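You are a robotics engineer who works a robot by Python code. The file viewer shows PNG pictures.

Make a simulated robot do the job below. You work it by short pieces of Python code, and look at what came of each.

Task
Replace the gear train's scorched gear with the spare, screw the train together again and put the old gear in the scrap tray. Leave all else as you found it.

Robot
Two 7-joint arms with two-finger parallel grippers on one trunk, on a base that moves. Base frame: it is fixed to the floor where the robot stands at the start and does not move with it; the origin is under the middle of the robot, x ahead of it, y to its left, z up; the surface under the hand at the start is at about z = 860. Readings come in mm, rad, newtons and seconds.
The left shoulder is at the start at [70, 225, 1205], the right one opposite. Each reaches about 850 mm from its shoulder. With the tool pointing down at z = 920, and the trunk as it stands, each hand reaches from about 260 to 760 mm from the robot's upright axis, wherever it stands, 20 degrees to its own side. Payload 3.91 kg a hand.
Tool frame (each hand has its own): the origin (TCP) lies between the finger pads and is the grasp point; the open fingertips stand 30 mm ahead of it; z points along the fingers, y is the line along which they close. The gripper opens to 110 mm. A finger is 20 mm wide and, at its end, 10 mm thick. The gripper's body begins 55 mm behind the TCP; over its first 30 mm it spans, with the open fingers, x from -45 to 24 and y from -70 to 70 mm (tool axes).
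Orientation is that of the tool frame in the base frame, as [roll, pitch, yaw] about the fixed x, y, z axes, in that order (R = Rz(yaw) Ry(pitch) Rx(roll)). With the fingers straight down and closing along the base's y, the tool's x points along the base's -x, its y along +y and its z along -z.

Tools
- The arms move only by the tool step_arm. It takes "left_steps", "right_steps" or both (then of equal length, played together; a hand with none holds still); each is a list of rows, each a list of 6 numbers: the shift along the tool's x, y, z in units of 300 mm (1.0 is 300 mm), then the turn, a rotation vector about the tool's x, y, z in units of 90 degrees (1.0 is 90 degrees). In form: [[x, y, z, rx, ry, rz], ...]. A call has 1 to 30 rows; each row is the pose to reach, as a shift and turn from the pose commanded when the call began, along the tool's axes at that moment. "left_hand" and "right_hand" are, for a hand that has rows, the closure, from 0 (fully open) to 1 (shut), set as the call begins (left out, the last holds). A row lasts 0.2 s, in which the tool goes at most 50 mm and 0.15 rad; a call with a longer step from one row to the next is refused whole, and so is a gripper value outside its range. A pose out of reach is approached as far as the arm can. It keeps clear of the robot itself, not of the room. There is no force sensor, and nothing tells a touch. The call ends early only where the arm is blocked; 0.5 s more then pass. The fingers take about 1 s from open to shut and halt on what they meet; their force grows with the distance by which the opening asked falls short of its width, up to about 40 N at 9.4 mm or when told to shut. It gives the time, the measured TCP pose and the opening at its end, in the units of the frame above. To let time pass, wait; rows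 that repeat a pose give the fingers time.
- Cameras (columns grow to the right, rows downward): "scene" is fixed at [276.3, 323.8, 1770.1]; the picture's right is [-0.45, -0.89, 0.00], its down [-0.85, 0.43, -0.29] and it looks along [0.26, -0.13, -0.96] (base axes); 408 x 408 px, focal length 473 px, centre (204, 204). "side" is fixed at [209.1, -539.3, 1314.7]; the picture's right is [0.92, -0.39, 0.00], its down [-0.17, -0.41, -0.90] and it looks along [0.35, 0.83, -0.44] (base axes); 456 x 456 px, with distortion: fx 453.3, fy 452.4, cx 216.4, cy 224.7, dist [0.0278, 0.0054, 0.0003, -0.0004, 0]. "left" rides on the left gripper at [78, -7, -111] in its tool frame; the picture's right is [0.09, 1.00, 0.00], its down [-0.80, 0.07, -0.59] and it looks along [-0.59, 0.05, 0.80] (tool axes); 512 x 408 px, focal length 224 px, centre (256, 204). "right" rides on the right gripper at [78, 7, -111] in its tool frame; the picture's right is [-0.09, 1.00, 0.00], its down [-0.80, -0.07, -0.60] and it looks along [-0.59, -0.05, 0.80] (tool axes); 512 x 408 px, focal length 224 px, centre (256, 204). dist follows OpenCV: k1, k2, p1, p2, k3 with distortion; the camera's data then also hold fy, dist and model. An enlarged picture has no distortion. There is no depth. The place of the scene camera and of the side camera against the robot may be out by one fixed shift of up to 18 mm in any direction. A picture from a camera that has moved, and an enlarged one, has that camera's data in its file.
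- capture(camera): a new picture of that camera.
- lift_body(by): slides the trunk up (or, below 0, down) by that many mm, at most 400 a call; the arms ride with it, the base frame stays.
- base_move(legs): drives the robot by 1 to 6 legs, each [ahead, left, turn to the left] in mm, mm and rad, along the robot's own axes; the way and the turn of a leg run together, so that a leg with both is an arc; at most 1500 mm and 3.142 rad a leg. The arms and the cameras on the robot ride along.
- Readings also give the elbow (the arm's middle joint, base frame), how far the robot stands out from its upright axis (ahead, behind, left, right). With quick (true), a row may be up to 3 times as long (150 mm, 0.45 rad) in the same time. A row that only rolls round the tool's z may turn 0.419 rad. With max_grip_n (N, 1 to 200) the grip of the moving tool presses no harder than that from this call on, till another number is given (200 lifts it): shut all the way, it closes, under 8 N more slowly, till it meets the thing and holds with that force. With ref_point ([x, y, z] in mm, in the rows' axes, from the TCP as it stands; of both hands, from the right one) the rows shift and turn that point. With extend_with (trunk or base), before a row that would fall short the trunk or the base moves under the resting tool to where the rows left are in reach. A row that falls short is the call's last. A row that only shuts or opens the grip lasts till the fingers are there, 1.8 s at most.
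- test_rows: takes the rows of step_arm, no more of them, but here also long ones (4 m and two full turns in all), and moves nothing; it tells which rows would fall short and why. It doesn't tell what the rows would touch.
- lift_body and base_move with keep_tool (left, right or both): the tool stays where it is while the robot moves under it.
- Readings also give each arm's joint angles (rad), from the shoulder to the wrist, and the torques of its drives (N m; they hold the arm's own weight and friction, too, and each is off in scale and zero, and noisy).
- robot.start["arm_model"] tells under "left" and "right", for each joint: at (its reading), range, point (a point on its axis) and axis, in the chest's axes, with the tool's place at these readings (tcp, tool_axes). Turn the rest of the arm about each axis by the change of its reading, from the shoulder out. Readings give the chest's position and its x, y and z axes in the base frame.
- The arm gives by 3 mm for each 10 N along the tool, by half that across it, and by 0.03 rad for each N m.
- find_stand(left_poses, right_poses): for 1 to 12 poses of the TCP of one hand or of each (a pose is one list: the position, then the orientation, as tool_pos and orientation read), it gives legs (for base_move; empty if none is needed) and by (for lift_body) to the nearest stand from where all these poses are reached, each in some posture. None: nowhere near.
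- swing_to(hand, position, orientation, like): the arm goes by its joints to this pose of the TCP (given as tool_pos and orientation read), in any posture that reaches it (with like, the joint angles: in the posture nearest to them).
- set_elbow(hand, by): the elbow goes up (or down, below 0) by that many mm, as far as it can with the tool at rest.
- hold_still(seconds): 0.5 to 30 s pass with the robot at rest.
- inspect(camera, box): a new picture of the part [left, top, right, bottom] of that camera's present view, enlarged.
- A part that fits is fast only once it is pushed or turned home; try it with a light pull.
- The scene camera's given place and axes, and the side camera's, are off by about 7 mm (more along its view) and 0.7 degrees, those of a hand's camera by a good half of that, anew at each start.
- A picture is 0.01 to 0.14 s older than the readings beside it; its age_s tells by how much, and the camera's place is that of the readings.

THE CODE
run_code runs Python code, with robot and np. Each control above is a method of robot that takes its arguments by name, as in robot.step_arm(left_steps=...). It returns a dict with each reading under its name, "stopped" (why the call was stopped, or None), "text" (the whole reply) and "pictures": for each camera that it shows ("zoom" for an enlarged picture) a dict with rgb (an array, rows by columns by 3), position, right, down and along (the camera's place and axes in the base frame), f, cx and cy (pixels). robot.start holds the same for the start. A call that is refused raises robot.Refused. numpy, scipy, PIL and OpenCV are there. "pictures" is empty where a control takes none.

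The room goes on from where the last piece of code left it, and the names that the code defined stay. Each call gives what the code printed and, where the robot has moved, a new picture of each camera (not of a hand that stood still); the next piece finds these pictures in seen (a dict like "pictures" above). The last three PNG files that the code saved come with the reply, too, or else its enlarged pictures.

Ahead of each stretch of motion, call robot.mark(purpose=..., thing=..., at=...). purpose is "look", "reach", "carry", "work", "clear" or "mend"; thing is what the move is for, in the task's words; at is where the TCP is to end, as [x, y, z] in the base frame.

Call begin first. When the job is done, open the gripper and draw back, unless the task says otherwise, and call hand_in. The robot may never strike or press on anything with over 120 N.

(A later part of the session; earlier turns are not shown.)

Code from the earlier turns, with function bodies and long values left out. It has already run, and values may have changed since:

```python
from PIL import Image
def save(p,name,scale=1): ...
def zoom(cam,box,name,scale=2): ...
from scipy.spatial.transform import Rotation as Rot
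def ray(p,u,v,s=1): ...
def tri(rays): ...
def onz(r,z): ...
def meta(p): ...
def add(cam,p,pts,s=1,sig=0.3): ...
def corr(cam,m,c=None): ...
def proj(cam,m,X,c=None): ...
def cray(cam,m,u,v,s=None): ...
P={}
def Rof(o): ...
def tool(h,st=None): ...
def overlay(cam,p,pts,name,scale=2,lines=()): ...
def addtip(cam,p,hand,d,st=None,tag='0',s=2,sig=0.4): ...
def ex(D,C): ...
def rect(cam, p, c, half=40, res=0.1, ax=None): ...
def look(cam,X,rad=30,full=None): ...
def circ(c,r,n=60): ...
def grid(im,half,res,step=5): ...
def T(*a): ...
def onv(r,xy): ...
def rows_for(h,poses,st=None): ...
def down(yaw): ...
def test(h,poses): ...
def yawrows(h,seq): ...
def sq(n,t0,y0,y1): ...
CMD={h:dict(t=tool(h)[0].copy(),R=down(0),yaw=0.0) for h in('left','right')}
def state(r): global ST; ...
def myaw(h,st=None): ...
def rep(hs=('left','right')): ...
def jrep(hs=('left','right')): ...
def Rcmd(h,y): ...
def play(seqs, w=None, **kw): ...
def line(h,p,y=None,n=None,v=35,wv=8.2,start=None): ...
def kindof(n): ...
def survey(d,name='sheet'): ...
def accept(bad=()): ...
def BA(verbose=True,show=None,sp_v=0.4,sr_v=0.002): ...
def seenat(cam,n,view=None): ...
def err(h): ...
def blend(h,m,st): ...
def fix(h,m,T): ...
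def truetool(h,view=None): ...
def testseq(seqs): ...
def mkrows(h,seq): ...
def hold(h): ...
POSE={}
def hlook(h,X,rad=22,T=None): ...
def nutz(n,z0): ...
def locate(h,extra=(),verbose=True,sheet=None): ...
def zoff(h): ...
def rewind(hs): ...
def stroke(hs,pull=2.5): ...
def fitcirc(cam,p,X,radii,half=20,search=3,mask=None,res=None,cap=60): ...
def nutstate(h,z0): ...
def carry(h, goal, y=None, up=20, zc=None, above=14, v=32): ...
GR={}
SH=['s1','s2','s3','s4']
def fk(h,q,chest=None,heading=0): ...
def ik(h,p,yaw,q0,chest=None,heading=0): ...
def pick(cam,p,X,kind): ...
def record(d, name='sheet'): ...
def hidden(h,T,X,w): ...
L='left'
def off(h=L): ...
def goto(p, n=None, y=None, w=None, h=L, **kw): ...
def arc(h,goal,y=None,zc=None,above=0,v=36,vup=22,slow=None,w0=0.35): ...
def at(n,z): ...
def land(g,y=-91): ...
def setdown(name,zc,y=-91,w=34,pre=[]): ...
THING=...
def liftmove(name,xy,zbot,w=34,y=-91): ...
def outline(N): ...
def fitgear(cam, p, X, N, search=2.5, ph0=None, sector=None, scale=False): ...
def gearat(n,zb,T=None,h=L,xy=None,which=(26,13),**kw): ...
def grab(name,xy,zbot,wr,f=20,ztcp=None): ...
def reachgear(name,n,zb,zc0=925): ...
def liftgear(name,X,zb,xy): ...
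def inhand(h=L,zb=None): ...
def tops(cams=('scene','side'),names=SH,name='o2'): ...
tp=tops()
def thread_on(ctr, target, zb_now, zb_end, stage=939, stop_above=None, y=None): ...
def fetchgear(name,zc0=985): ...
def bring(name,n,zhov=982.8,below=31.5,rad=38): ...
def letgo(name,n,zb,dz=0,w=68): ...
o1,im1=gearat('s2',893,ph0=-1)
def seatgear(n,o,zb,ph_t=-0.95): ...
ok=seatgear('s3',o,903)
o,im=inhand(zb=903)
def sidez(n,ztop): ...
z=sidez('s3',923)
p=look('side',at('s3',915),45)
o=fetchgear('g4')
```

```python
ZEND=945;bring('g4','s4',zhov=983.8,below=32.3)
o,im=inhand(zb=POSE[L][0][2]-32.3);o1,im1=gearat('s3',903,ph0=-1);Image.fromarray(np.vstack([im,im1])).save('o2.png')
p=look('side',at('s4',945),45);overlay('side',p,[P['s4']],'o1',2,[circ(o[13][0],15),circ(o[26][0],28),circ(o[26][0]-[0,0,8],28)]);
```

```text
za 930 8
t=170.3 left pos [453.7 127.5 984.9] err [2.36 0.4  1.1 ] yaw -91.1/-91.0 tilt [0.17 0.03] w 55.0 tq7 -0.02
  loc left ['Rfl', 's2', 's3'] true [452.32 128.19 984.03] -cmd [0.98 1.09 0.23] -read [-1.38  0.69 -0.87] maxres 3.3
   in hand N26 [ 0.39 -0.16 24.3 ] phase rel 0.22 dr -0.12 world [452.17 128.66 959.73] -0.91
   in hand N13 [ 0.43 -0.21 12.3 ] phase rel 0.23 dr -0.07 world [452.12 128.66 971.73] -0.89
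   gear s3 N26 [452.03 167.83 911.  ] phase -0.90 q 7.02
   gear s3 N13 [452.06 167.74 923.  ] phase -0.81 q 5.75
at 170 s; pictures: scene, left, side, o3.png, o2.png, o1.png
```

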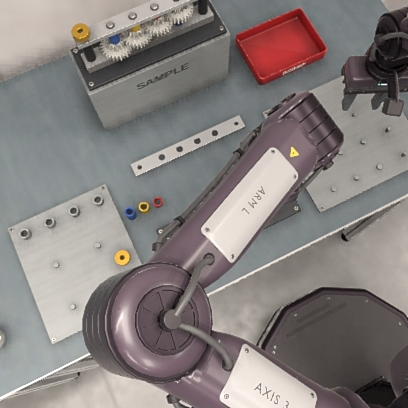

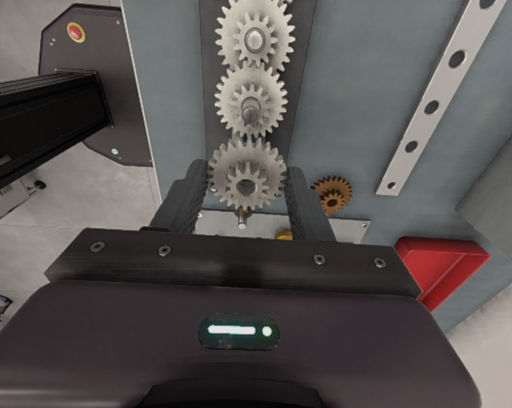

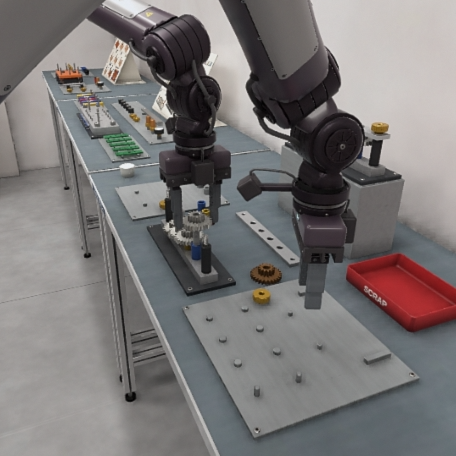

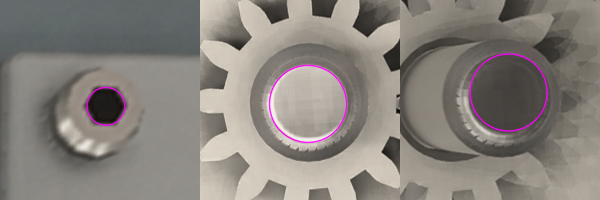

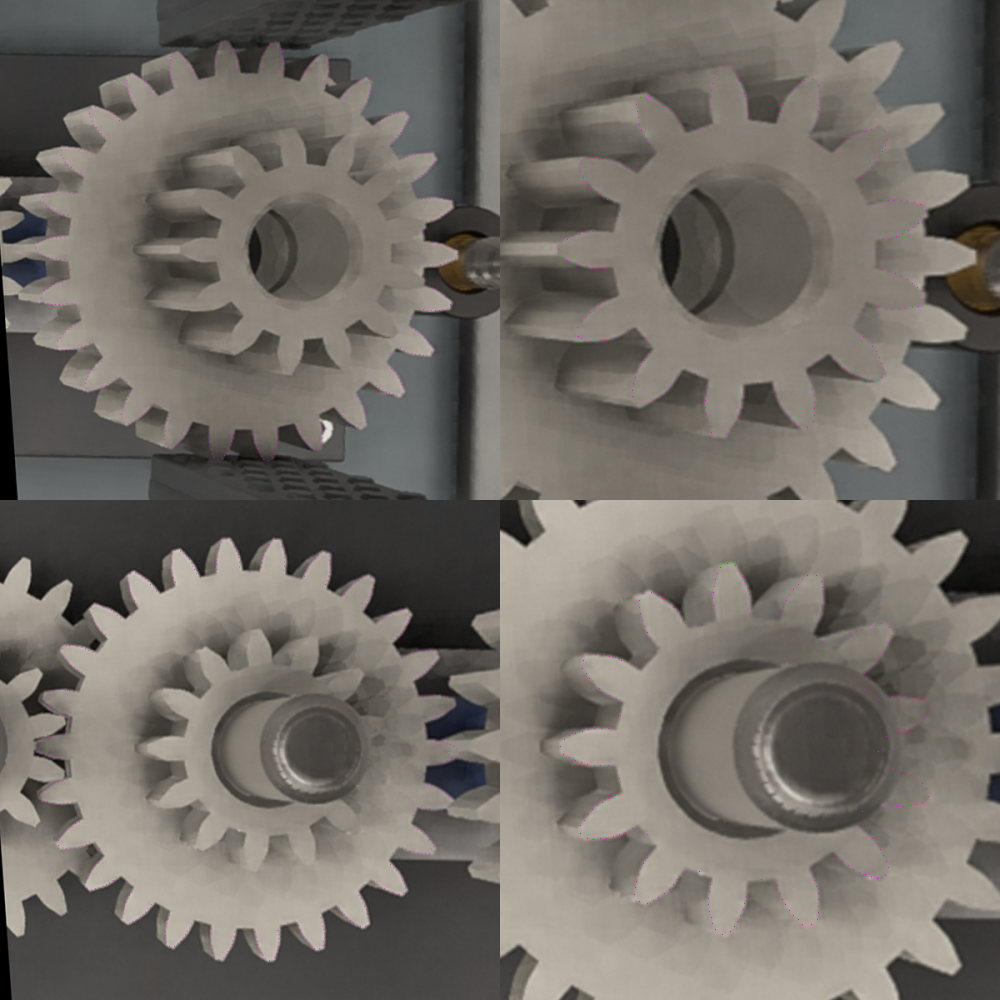

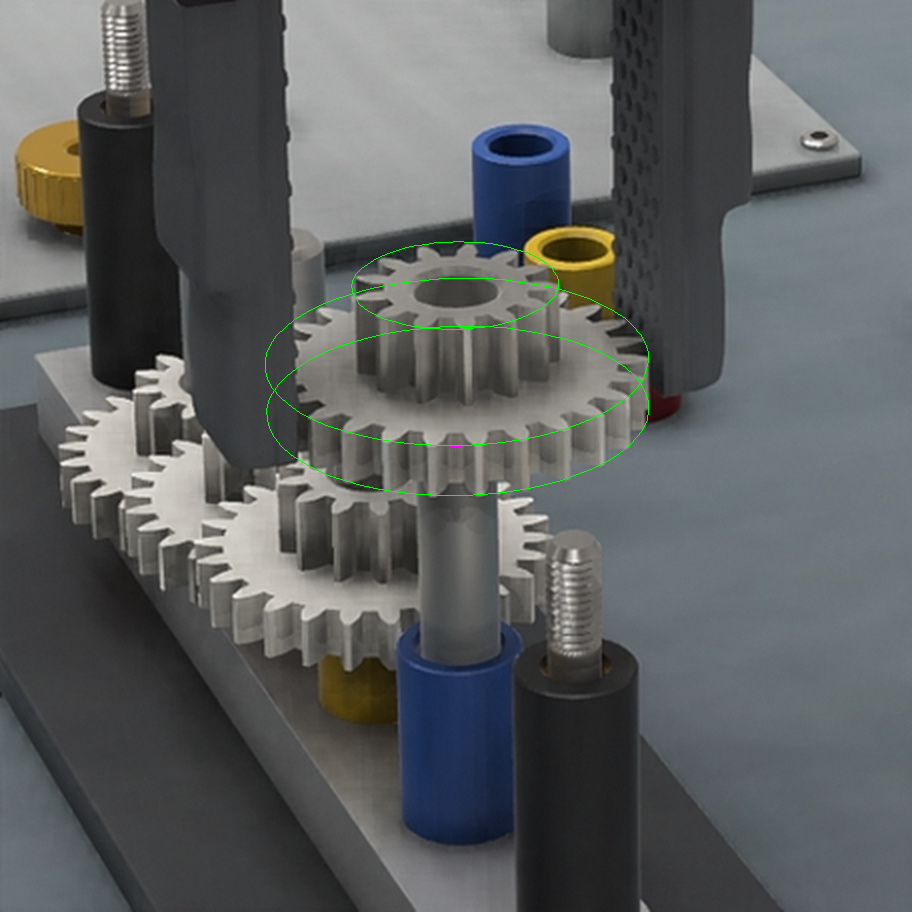

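```python
ok=seatgear('s4',o,913);print(ok)
z=sidez('s4',933)
if ok and abs(z-921.2)<1.5:
    letgo('g4','s4',913,dz=0)
    z=sidez('s4',933)
o1,im1=gearat('s3',903,ph0=-1);o4,im4=gearat('s4',913,ph0=-1);Image.fromarray(np.vstack([im4,im1])).save('o2.png')
p=look('side',at('s4',925),45);overlay('side',p,[],'o1',2,[circ(at('s4',933),15),circ(at('s4',921),28),circ(at('s4',913),28)]);
```

```text
yaw -91.03712071003312
t=171.5 left pos [451.2 126.6 972.3] err [0.69 0.26 1.23] yaw -91.1/-91.0 tilt [0.17 0.03] w 55.0 tq7 -0.04
t=172.5 left pos [450.4 125.2 950.7] err [-0.11 -1.14 -0.37] yaw -91.2/-91.0 tilt [0.12 0.03] w 55.0 tq7 -0.08
  loc left ['Tnr', 'Tfr', 's2', 's3', 's4'] true [450.75 126.38 950.42] -cmd [ 0.24  0.04 -0.65] -read [ 0.35  1.18 -0.28] maxres 5.0
   in hand N26 [ 0.41 -0.2  24.3 ] phase rel 0.17 dr -0.05 world [450.57 126.81 926.12] -0.99
   in hand N13 [ 0.44 -0.17 12.3 ] phase rel 0.20 dr -0.04 world [450.6  126.83 938.12] -0.96
z give -0.8764600868521484
t=173.3 left pos [450.5 125.4 945.1] err [-0.01 -0.94  0.63] yaw -91.2/-91.0 tilt [0.12 0.03] w 55.0 tq7 -0.04
True
   side: wheel top [451.42 127.86 920.43] phase -0.8
t=174.0 left pos [450.7 124.1 944.7] err [ 0.19 -2.24  0.23] yaw -91.2/-91.0 tilt [0.23 0.03] w 67.6 tq7 -0.1
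  loc left ['Tnr', 'Tfr', 's2', 's3', 's4'] true [450.74 125.72 944.17] -cmd [ 0.23 -0.61 -0.3 ] -read [ 0.04  1.62 -0.53] maxres 5.8
   side: wheel top [451.38 127.88 920.52] phase -0.8
   gear s3 N26 [452.3  167.87 911.  ] phase -0.92 q 6.06
   gear s3 N13 [452.38 167.87 923.  ] phase -0.86 q 6.10
   gear s4 N26 [451.08 126.92 921.  ] phase -1.02 q 6.69
   gear s4 N13 [451.08 126.99 933.  ] phase -1.02 q 5.37
at 174 s; pictures: scene, left, side, o2.png, o1.png
```

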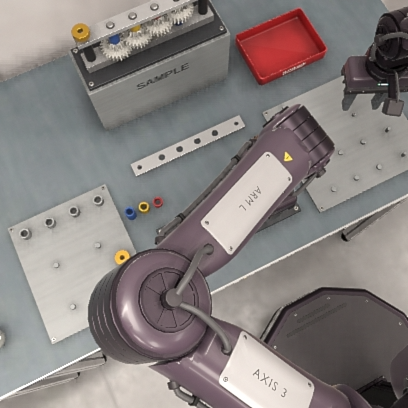

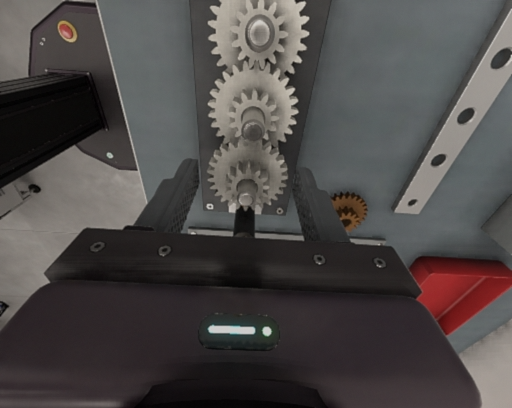

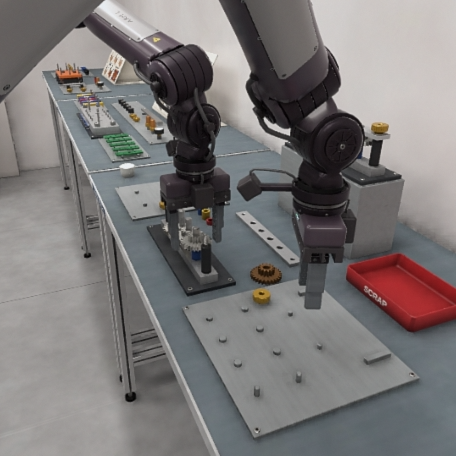

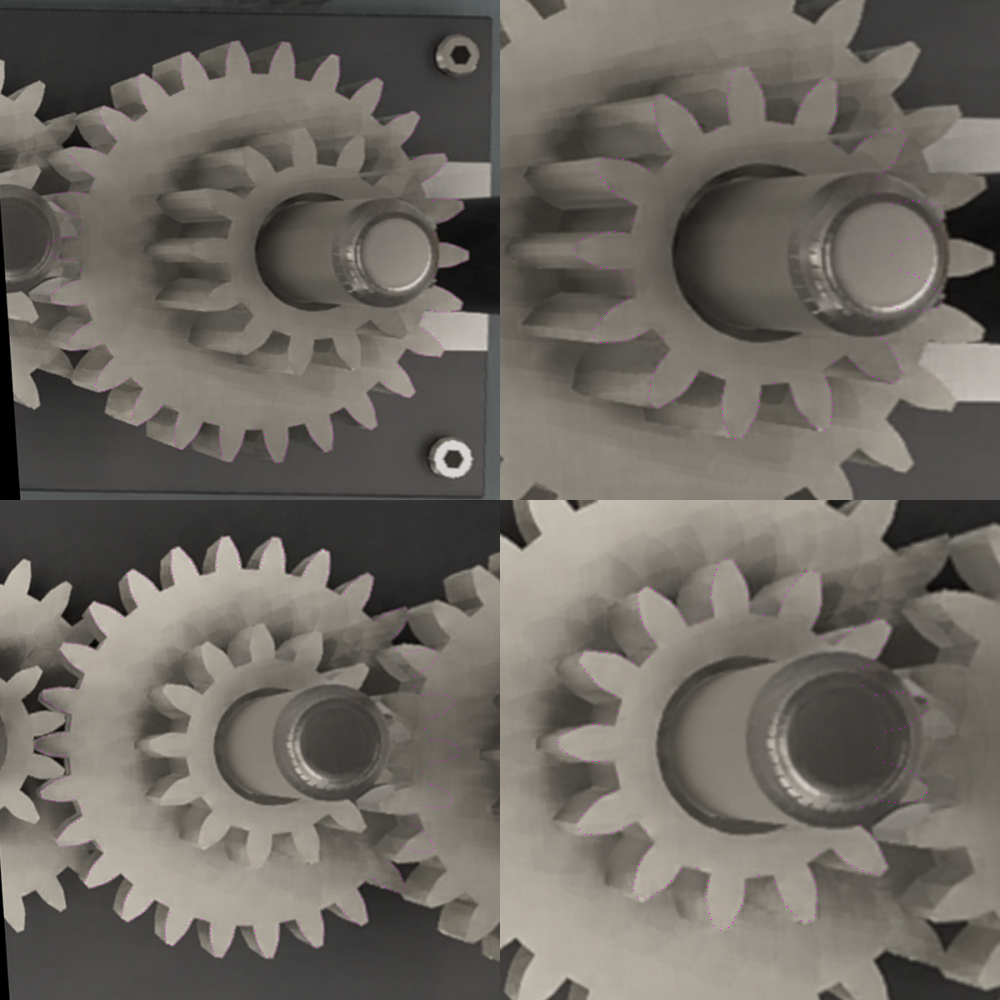

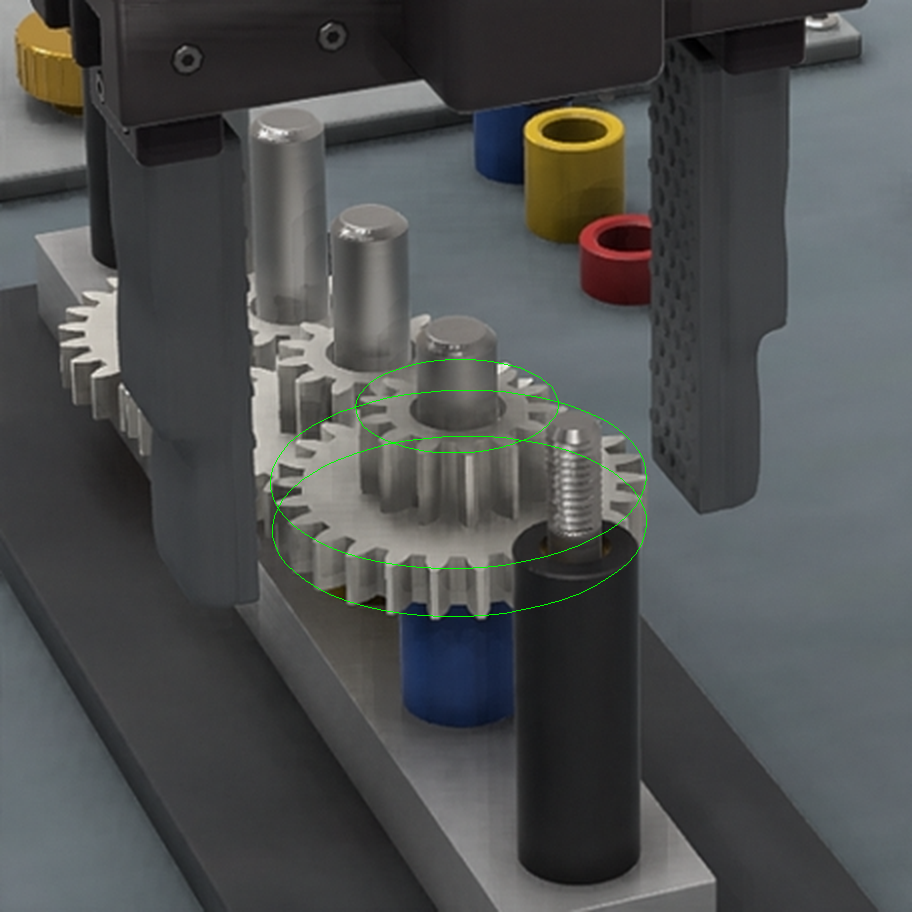

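```python
HT={'red':10,'yellow':20,'blue':30}
def ring(name,c,T=None,search=3):
    p=hlook(L,c,16,T or POSE[L]);X,dr,im=fitcirc(L,p,np.asarray(c,float),[7.2,9.0],half=13,search=search,cap=40)
    t,R=POSE[L];print('   ring',name,X,'dr %.2f'%dr,'in tool',R.T@(X-t));return X,im
def fetchsp(name,tip,zc1=945):
    g=GR[name+'_park']['cmd'].copy();g[2]=860+30+tip
    robot.mark(purpose='reach',thing=THING[name],at=[float(a) for a in g])
    s=arc(L,g,y=-91,zc=(988,zc1),above=16,vup=30)+[(g+[0,0,6],-91),(g,-91)]
    play({L:s},w={L:34});rep([L]);locate(L)
    X,im=ring(name,[*POSE[L][0][:2],860+HT[name]])
    assert np.linalg.norm(X[:2]-POSE[L][0][:2])<4
    grab(name+'b',X,860,(15,20),ztcp=g[2])
    X,im2=ring(name,[*POSE[L][0][:2],860+HT[name]]);Image.fromarray(np.hstack([im,im2])).save('o2.png')
    return POSE[L][0][2]-860
BEL=fetchsp('red',1.8);print(BEL)
```

```text
t=176.9 left pos [549.  293.3 890.6] err [ 1.   1.3 -1.2] yaw -91.2/-91.0 tilt [-0.11  0.32] w 33.8 tq7 -0.03
  loc left ['Tnl', 'Tfl', 'Lfr'] true [549.41 294.49 891.17] -cmd [ 1.41  2.49 -0.63] -read [0.41 1.19 0.57] maxres 0.2
   ring red [547.8  293.78 870.  ] dr -0.13 in tool [-0.69 -1.49 21.18]
t=178.0 left pos [548.  292.9 892.8] err [1.61 1.61 0.37] yaw -91.1/-91.0 tilt [-0.06 -0.03] w 18.0 tq7 -0.1
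  loc left ['Tnl', 'Tfl', 'Lfr'] true [547.58 293.65 892.41] -cmd [ 1.19  2.36 -0.02] -read [-0.42  0.75 -0.39] maxres 0.3
   ring red [547.44 294.04 870.  ] dr -0.11 in tool [ 0.44 -0.22 22.41]
32.408647435796524
at 178 s; pictures: scene, left, side, o2.png
```

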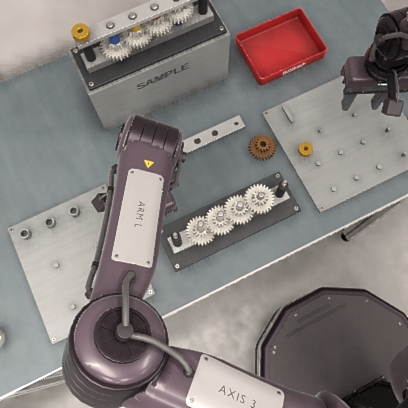

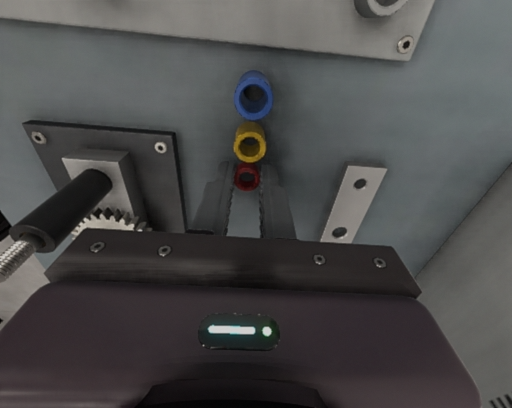

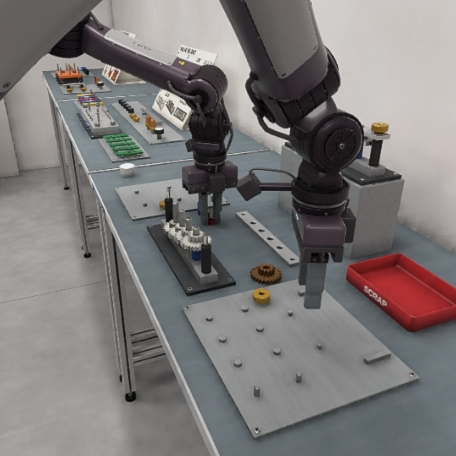

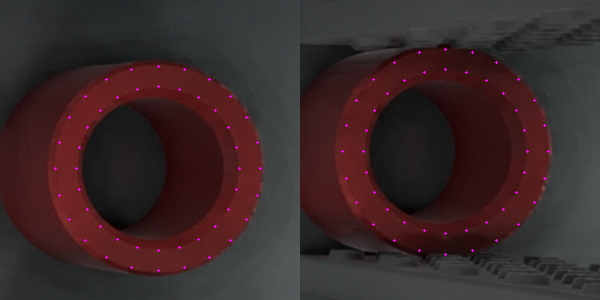

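```python
tp2=tops(name='o2')
for n in SH: print(n,'change scene',tp2[('scene',n)]-tp[('scene',n)],'side',tp2[('side',n)]-tp[('side',n)])
bias=np.mean([tp[('scene',n)]-P[n] for n in SH],0);print('bias',bias)
P0={n:P[n].copy() for n in SH}
for n in SH: P[n]=tp2[('scene',n)]-[0.65,-0.3,0];print(n,P[n],P[n]-P0[n])
ZEND=955;bring('red','s3',zhov=951.5+BEL,below=BEL,rad=22)
X,im=ring('red',[*POSE[L][0][:2],POSE[L][0][2]-BEL+10])
p=look('side',at('s3',945),35);overlay('side',p,[P['s3']],'o1',2,[circ(X,9.2),circ(X-[0,0,10],9.4)]);
```

```text
scene s1 [454.19 246.37 945.99] [ 0.8  -0.27  0.  ]
scene s2 [453.61 206.9  945.97] [ 0.87 -0.18  0.  ]
scene s3 [453.3  167.75 945.99] [1.3  0.22 0.  ]
scene s4 [451.46 126.23 946.02] [ 0.12 -1.67  0.  ]
side s1 [453.27 246.8  945.99] [-0.11  0.16  0.  ]
side s2 [452.76 207.65 945.97] [0.02 0.58 0.  ]
side s3 [452.46 168.1  945.99] [0.46 0.57 0.  ]
side s4 [450.83 126.49 946.02] [-0.51 -1.4   0.  ]
s1 change scene [-0.2  -0.08  0.  ] side [-0.24 -0.21  0.  ]
s2 change scene [-0.06  0.06  0.  ] side [-0.49  0.15  0.  ]
s3 change scene [0.37 0.49 0.  ] side [-0.09  0.25  0.  ]
s4 change scene [-0.46 -1.24  0.  ] side [-0.96 -1.63  0.  ]
bias [ 0.86 -0.28  0.  ]
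s1 [453.54 246.67 945.99] [0.15 0.03 0.  ]
s2 [452.96 207.2  945.97] [0.22 0.12 0.  ]
s3 [452.65 168.05 945.99] [0.65 0.52 0.  ]
s4 [450.81 126.53 946.02] [-0.53 -1.37  0.  ]
za 930 9
t=180.3 left pos [451.6 166.1 984.2] err [-1.05 -1.15  0.29] yaw -91.1/-91.0 tilt [-0.17  0.09] w 17.4 tq7 -0.12
  loc left ['s1', 's2', 's4'] true [452.84 167.2  984.11] -cmd [ 0.19 -0.05  0.21] -read [ 1.24  1.1  -0.09] maxres 1.5
   ring red [452.65 167.55 961.71] dr -0.13 in tool [ 0.43 -0.21 22.41]
at 180 s; pictures: scene, left, side, o2.png, o3.png, o1.png
```

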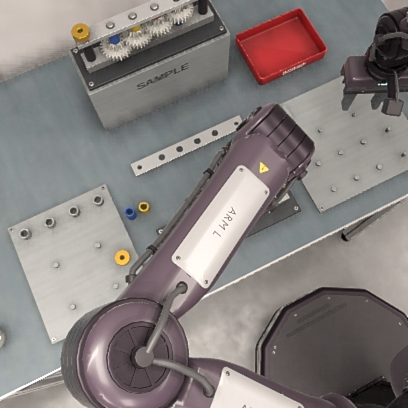

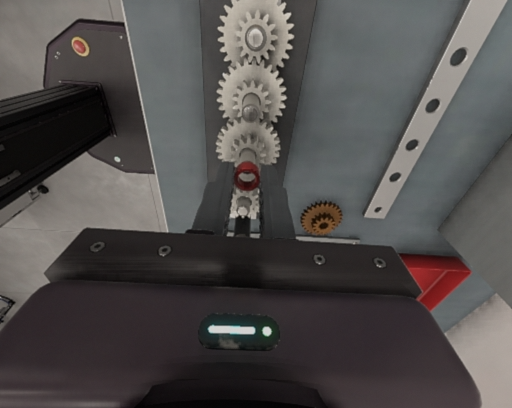

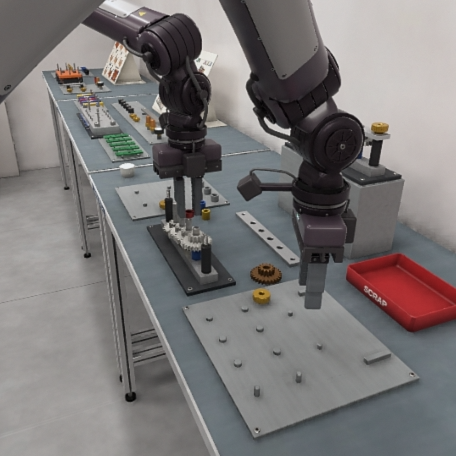

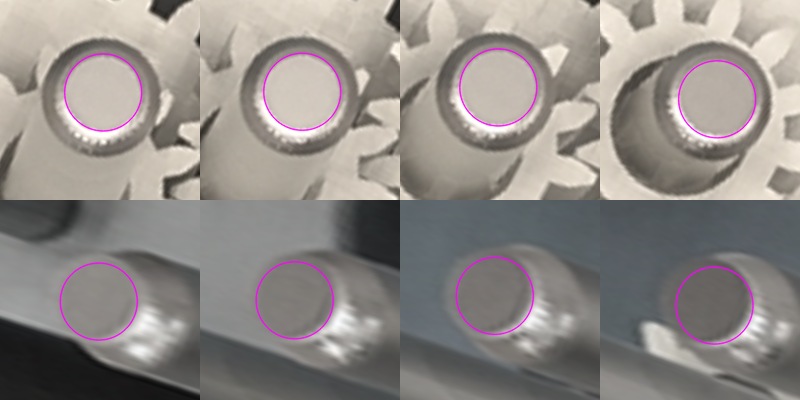

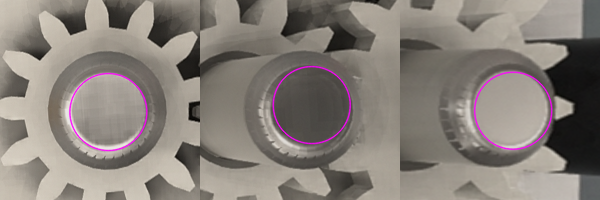

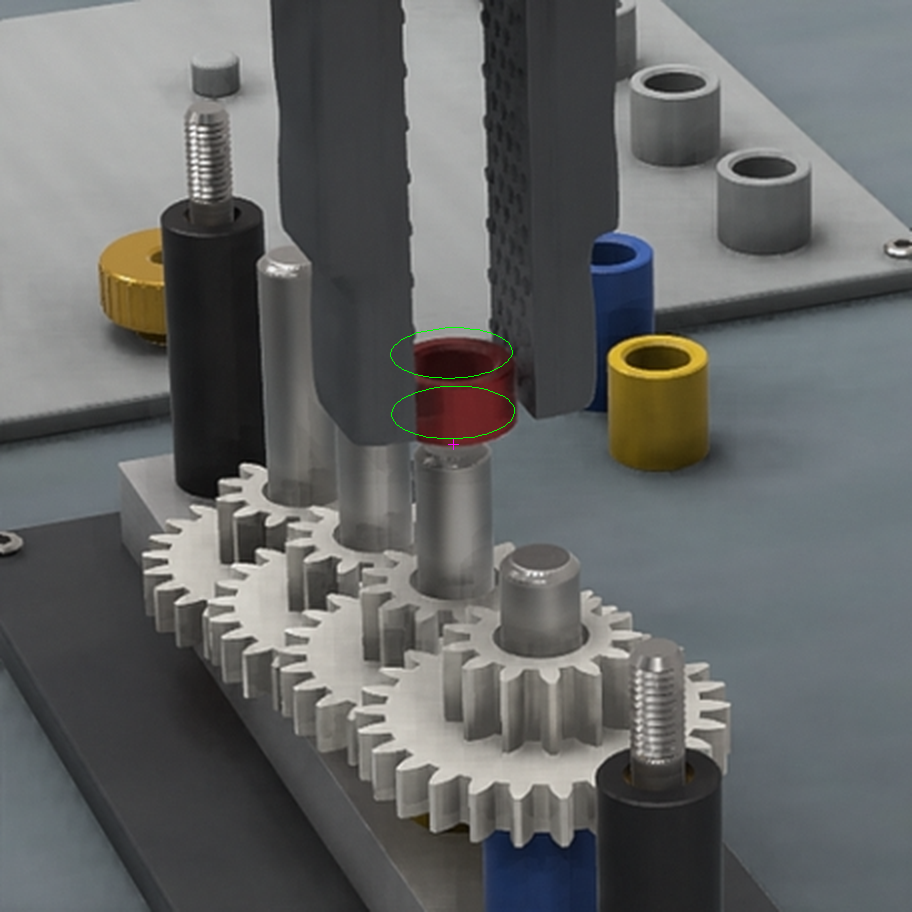

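```python
def putsp(name,n,zb,BEL):
    X,im=ring(name,[*POSE[L][0][:2],POSE[L][0][2]-BEL+HT[name]])
    ok=thread_on(X,P[n][:2],X[2]-HT[name],zb-0.5)
    if not ok: return False
    locate(L,SH);X2,im=ring(name,[*POSE[L][0][:2],zb+HT[name]])
    robot.mark(purpose='clear',thing=THING[name],at=[float(P[n][0]),float(P[n][1]),985])
    if err(L)[2]>3: print('NOT DOWN');return False
    play({L:hold(L)},w={L:34});rep([L]);return True
ok=putsp('red','s3',923,BEL+0.7);print(ok)
p=look('side',at('s3',930),35);overlay('side',p,[],'o1',2,[circ(at('s3',933),9),circ(at('s3',923),9.4)]);
```

```text
ring red [452.63 167.14 961.01] dr -0.08 in tool [ 0.03 -0.22 23.11]
t=181.6 left pos [452.  167.9 972.1] err [-0.67 -0.26  0.2 ] yaw -91.1/-91.0 tilt [-0.06  0.09] w 17.4 tq7 -0.14
t=182.5 left pos [453.  166.1 956.1] err [ 0.33 -2.06  0.7 ] yaw -91.1/-91.0 tilt [-0.06 -0.15] w 17.4 tq7 0.0
  loc left ['s1', 's2', 's3'] true [452.96 168.22 955.89] -cmd [0.29 0.06 0.48] -read [-0.04  2.12 -0.21] maxres 1.9
   ring red [452.84 168.31 933.  ] dr -0.07 in tool [ 0.12 -0.19 22.89]
t=183.3 left pos [451.8 168.3 955.1] err [-0.87  0.14 -0.3 ] yaw -91.1/-91.0 tilt [-0.06 -0.03] w 34.8 tq7 -0.1
True
at 183 s; pictures: scene, left, side, o1.png
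```

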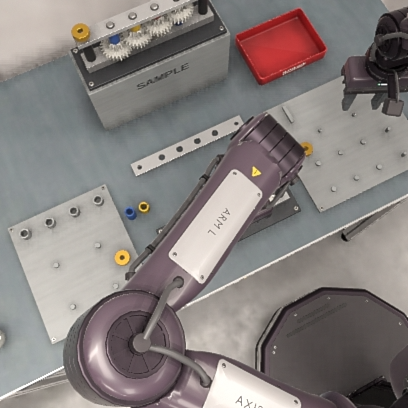

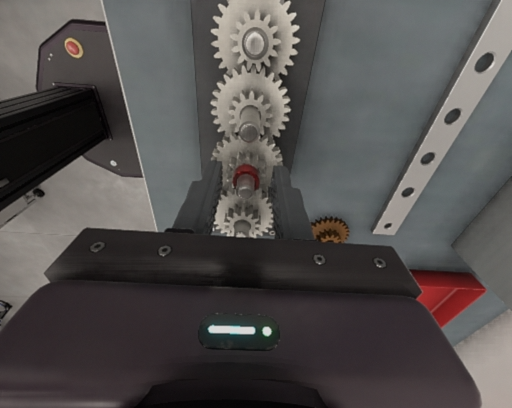

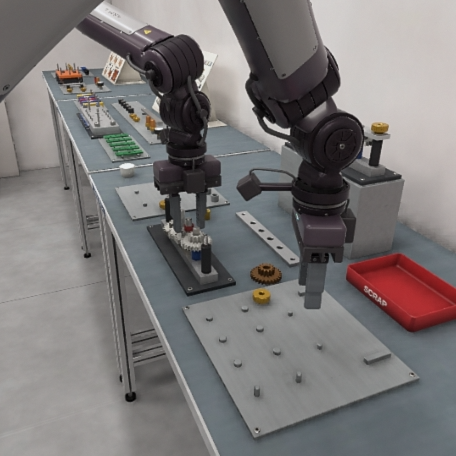

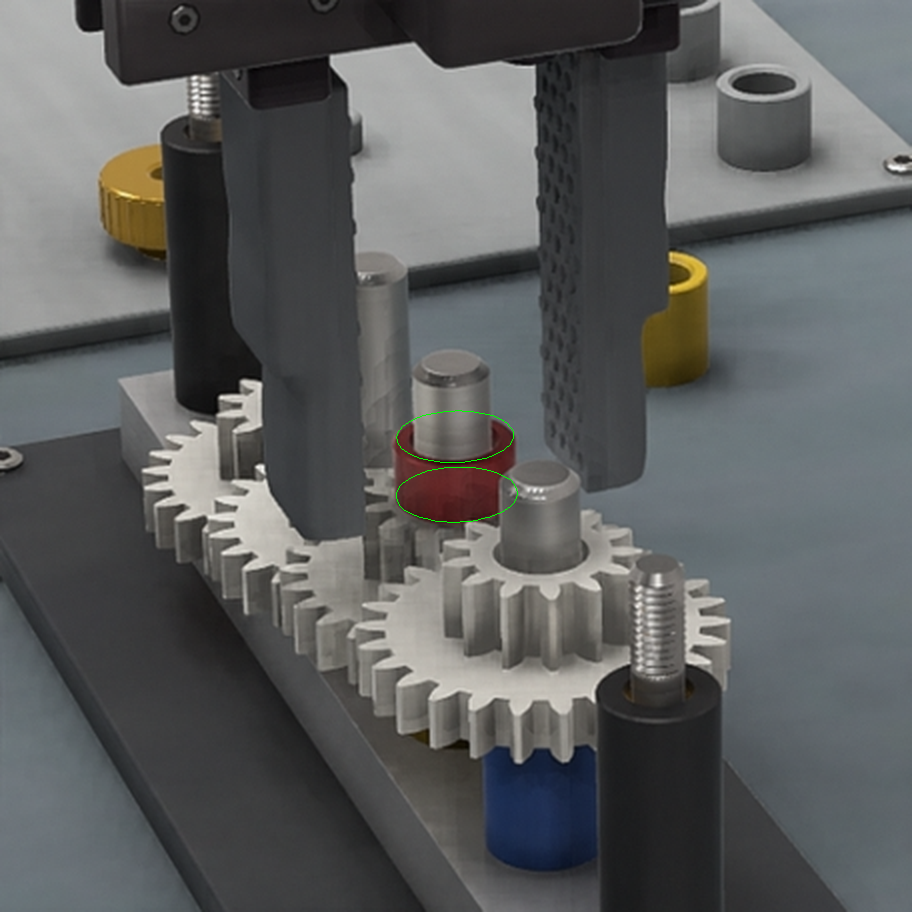

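```python
BEL=fetchsp('yellow',5)+0.5;print(BEL)
ZEND=948;bring('yellow','s2',zhov=951.5+BEL,below=BEL,rad=22)
X,im=ring('yellow',[*POSE[L][0][:2],POSE[L][0][2]-BEL+20])
p=look('side',at('s2',950),35);overlay('side',p,[P['s2']],'o1',2,[circ(X,9.2),circ(X-[0,0,20],9.4)]);
```

```text
t=185.8 left pos [548.1 322.1 895.6] err [0.1 1.1 0.6] yaw -91.1/-91.0 tilt [-0.06 -0.03] w 34.8 tq7 -0.02
  loc left ['Tnl', 'Tfl', 'Lfr'] true [547.74 322.36 895.19] -cmd [-0.26  1.36  0.19] -read [-0.36  0.26 -0.41] maxres 0.3
   ring yellow [548.16 322.09 880.  ] dr -0.13 in tool [-0.23  0.4  15.19]
t=187.4 left pos [548.7 319.9 894.4] err [ 0.28 -0.83 -0.41] yaw -91.1/-91.0 tilt [ 0.11 -0.09] w 17.3 tq7 -0.13
  loc left ['Tnl', 'Tfl', 'Lfr'] true [548.53 321.64 894.82] -cmd [0.11 0.91 0.  ] -read [-0.17  1.74  0.42] maxres 0.2
   ring yellow [548.37 321.43 880.  ] dr -0.12 in tool [-0.23 -0.2  14.82]
35.31796591273849
za 930 9
t=189.7 left pos [453.9 206.4 987.4] err [0.94 0.   0.58] yaw -91.1/-91.0 tilt [-0.   -0.09] w 17.3 tq7 -0.13
  loc left ['s1', 's3'] true [454.16 207.4  987.24] -cmd [1.2  1.   0.42] -read [ 0.26  1.   -0.16] maxres 2.2
   ring yellow [453.98 206.87 971.92] dr -0.12 in tool [-0.54 -0.2  15.32]
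at 190 s; pictures: scene, left, side, o2.png, o3.png, o1.png
```

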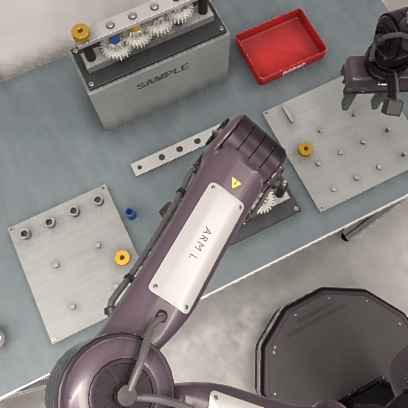

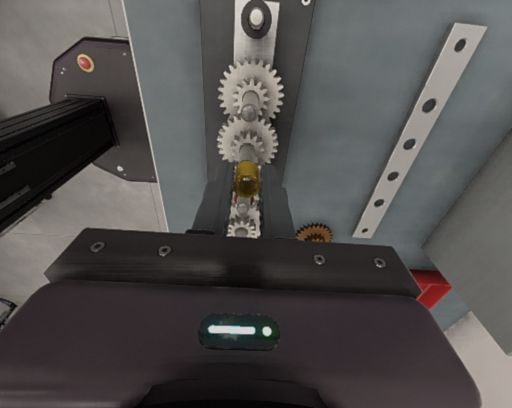

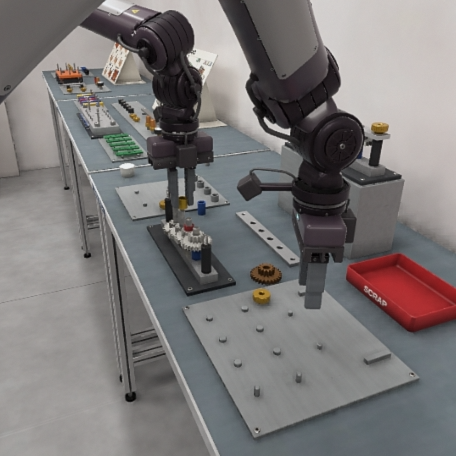

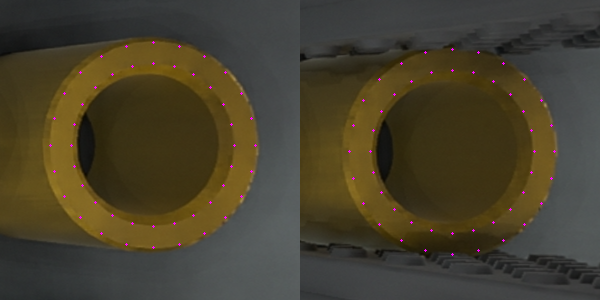

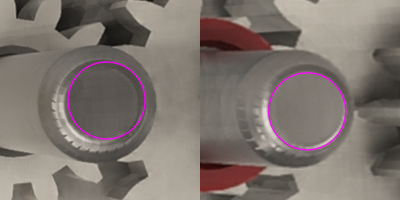

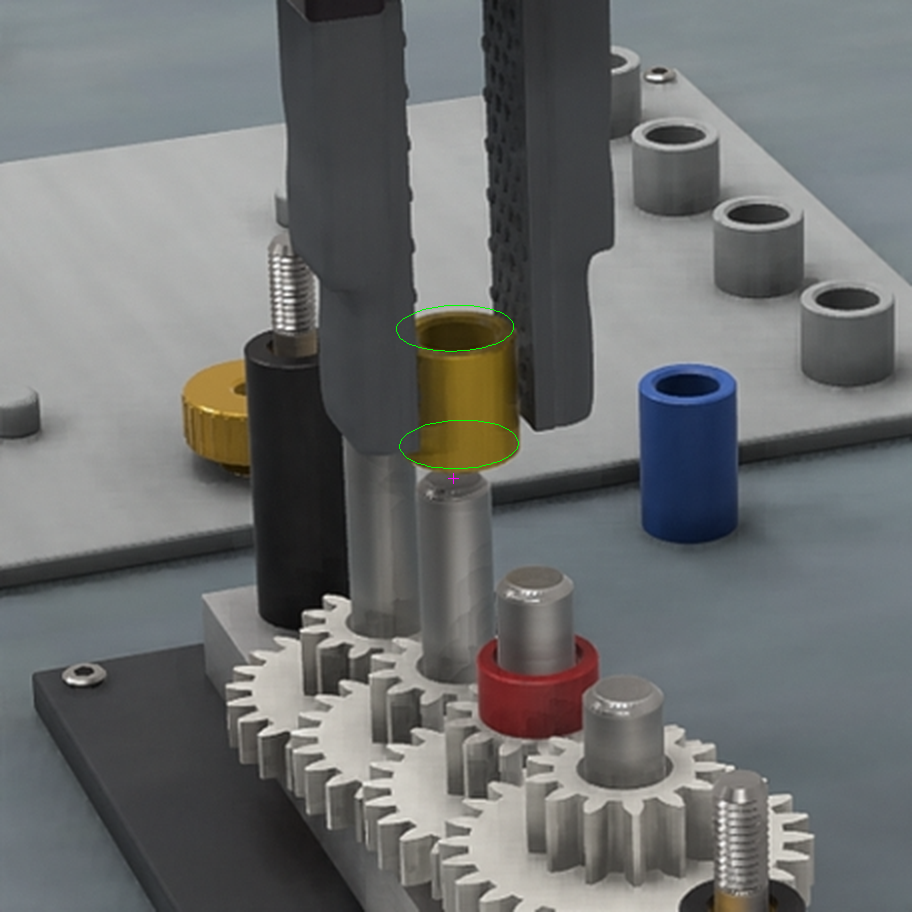

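```python
ok=putsp('yellow','s2',913,BEL+0.3);print(ok)
p=look('side',at('s2',930),35);overlay('side',p,[],'o4',2,[circ(at('s2',933),9),circ(at('s2',913),9.4)]);
assert ok
BEL=fetchsp('blue',10,zc1=950)+0.6;print(BEL)
ZEND=944;bring('blue','s1',zhov=951.5+BEL,below=BEL,rad=22)
X,im=ring('blue',[*POSE[L][0][:2],POSE[L][0][2]-BEL+30])
p=look('side',at('s1',950),35);overlay('side',p,[P['s1']],'o1',2,[circ(X,9.2),circ(X-[0,0,30],9.4)]);
```

```text
ring yellow [453.98 206.67 971.62] dr -0.10 in tool [-0.73 -0.2  15.62]
t=190.8 left pos [453.  205.9 973.7] err [ 1.05 -1.02 -0.5 ] yaw -91.1/-91.0 tilt [ 0.11 -0.09] w 17.3 tq7 -0.12
t=191.8 left pos [452.2 206.9 947.2] err [ 0.25 -0.02 -0.5 ] yaw -91.1/-91.0 tilt [ 0.11 -0.15] w 17.3 tq7 -0.07
  loc left ['s1', 's2'] true [452.31 207.59 948.7 ] -cmd [0.36 0.67 1.  ] -read [0.11 0.69 1.5 ] maxres 4.3
   ring yellow [452.15 206.87 933.  ] dr -0.10 in tool [-0.73 -0.19 15.7 ]
t=192.5 left pos [451.3 207.1 948.2] err [-0.65  0.18  0.5 ] yaw -91.1/-91.0 tilt [-0.   -0.09] w 34.2 tq7 0.0
True
t=195.2 left pos [547.9 349.4 899.3] err [-0.1 -0.6 -0.7] yaw -91.2/-91.0 tilt [-0.   -0.15] w 34.2 tq7 -0.02
  loc left ['Tnl', 'Lfr'] true [547.83 350.16 899.29] -cmd [-0.17  0.16 -0.71] -read [-0.07  0.76 -0.01] maxres 0.5
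   ring blue [548.63 350.26 890.  ] dr -0.13 in tool [0.12 0.79 9.29]
t=196.3 left pos [548.9 349.9 900.4] err [ 0.09 -0.2  -0.31] yaw -91.1/-91.0 tilt [-0.17  0.15] w 17.5 tq7 -0.08
  loc left ['Tnl', 'Tfl', 'Lfr'] true [549.49 350.71 900.49] -cmd [ 0.68  0.61 -0.22] -read [0.59 0.81 0.09] maxres 0.3
   ring blue [549.28 350.47 890.  ] dr -0.12 in tool [-0.2  -0.19 10.49]
41.093367577688106
za 930 9
t=198.6 left pos [452.9 244.1 991. ] err [-0.64 -1.77 -1.59] yaw -91.0/-91.0 tilt [-0.05  0.15] w 17.6 tq7 -0.07
  loc left ['Tnl', 'Tfl', 's2'] true [453.71 245.56 991.44] -cmd [ 0.17 -0.31 -1.16] -read [0.81 1.46 0.44] maxres 0.3
   ring blue [453.47 244.94 980.34] dr -0.10 in tool [-0.6  -0.22 11.09]
at 199 s; pictures: scene, left, side, o2.png, o3.png, o1.png
```

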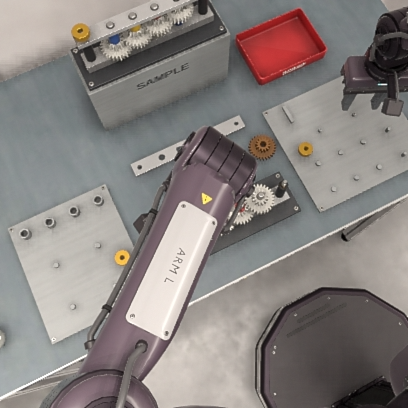

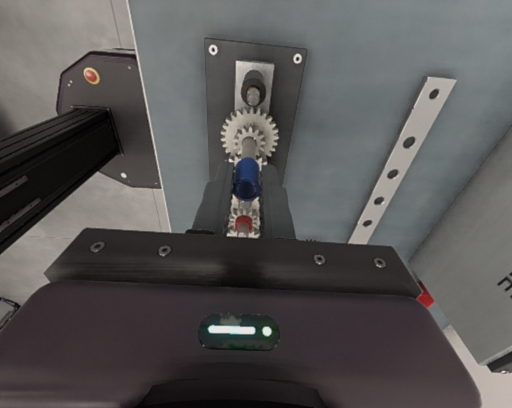

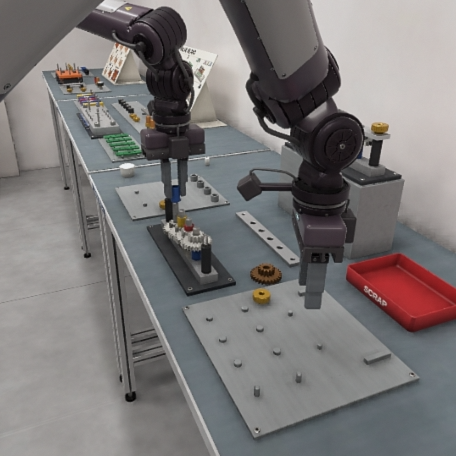

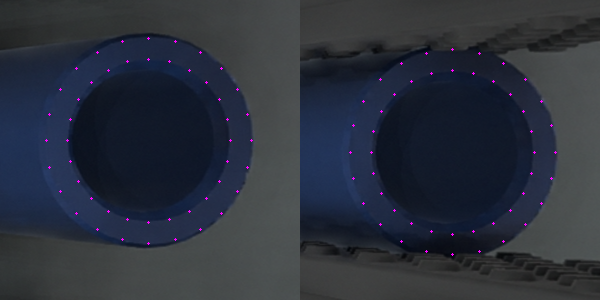

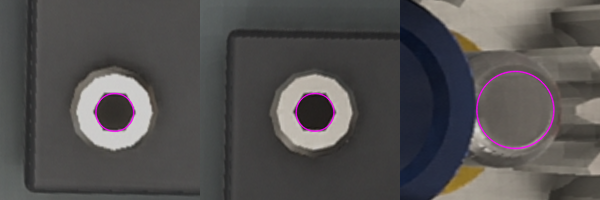

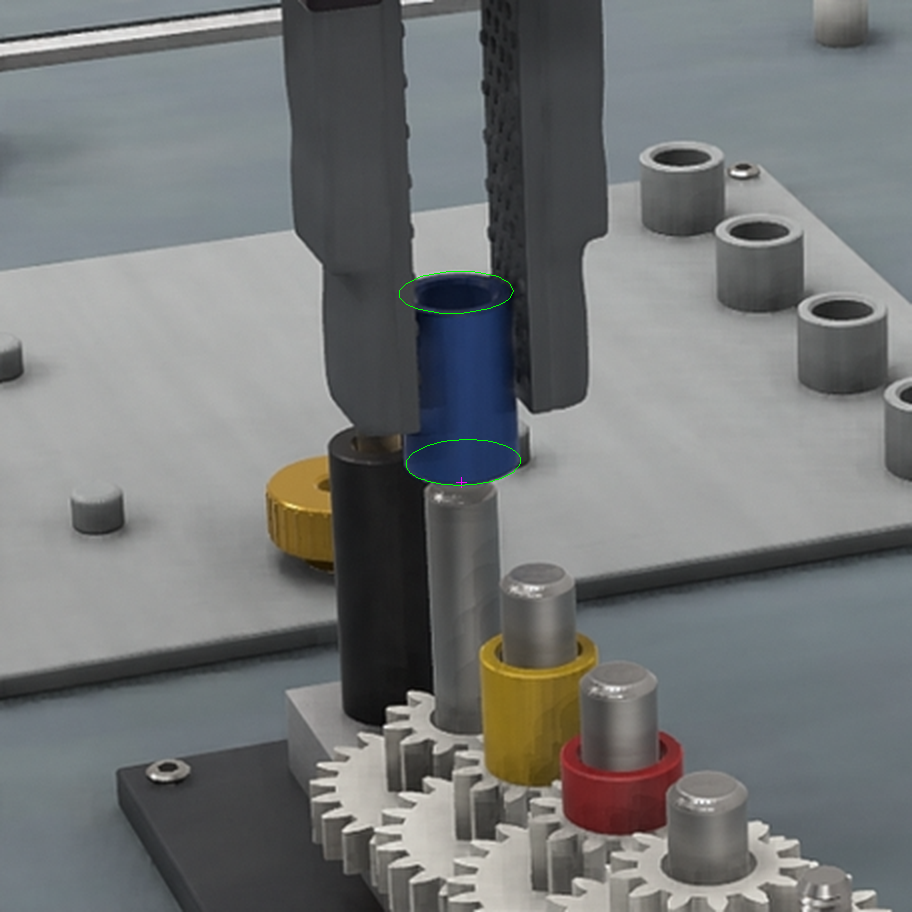

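```python
ok=putsp('blue','s1',903,BEL);print(ok);assert ok
g=GR['bridge_park']['cmd'].copy();g[2]=891.0
robot.mark(purpose='reach',thing=THING['bridge'],at=[float(a) for a in g])
s=arc(L,g,y=-91,zc=(990,930),above=14,vup=30)+[(g+[0,0,5],-91),(g,-91)]
play({L:s},w={L:42});rep([L]);locate(L)
p=look('side',[452,187,915],50)
overlay('side',p,[],'o1',2,[circ(at('s1',933),9),circ(at('s1',903),9),circ(at('s2',933),9),circ(at('s2',913),9),circ(at('s3',933),9),circ(at('s3',923),9),circ(at('s4',933),15),circ(at('s4',921),28),circ(at('s4',913),28),circ(at('s4',883),9)])
def holes(zt,T=None,search=3):
    t,R=T or POSE[L];out=[];ims=[]
    for d in(59.25,19.75,-19.75):
        c=t+R@np.array([d,0,0]);c[2]=zt;p=hlook(L,c,14,(t,R));X,dr,im=fitcirc(L,p,c,[7.9],half=13,search=search);out.append(X);ims.append(im);print('  hole',d,X,'dr %.2f'%dr,'in tool',R.T@(X-t))
    return np.array(out),np.hstack(ims)
Hs,im=holes(868);Image.fromarray(im).save('o2.png')
```

```text
ring blue [453.47 244.95 980.34] dr -0.10 in tool [-0.6  -0.21 11.09]
t=199.8 left pos [454.  246.1 980.5] err [ 0.4  -1.49 -0.75] yaw -91.1/-91.0 tilt [-0.17  0.15] w 17.6 tq7 -0.1
t=200.9 left pos [454.3 248.6 943.9] err [ 0.7   1.01 -0.85] yaw -91.0/-91.0 tilt [-0.17  0.15] w 17.6 tq7 -0.01
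  loc left ['Tnl', 'Tfl', 's1'] true [454.21 247.66 944.29] -cmd [ 0.61  0.07 -0.46] -read [-0.09 -0.94  0.39] maxres 1.6
   ring blue [454.05 246.94 933.  ] dr -0.13 in tool [-0.69 -0.15 11.29]
t=201.8 left pos [454.  248.7 944.1] err [ 0.4   1.11 -0.65] yaw -91.1/-91.0 tilt [-0.17  0.15] w 34.7 tq7 -0.11
True
t=205.2 left pos [626.9 186.4 890.9] err [-1.1 -0.6 -0.1] yaw -91.1/-91.0 tilt [-0.06 -0.09] w 42.2 tq7 -0.14
  loc left [] true [627.28 185.79 891.05] -cmd [-0.72 -1.21  0.05] -read [ 0.38 -0.61  0.15] maxres 0.0
  hole 59.25 [628.46 244.38 868.  ] dr -0.67 in tool [58.62  0.01 22.99]
  hole 19.75 [627.63 205.13 868.  ] dr -0.61 in tool [19.37 -0.07 23.03]
  hole -19.75 [626.89 165.93 868.  ] dr -0.58 in tool [-19.83  -0.07  23.06]
at 205 s; pictures: scene, left, side, o1.png, o2.png
```

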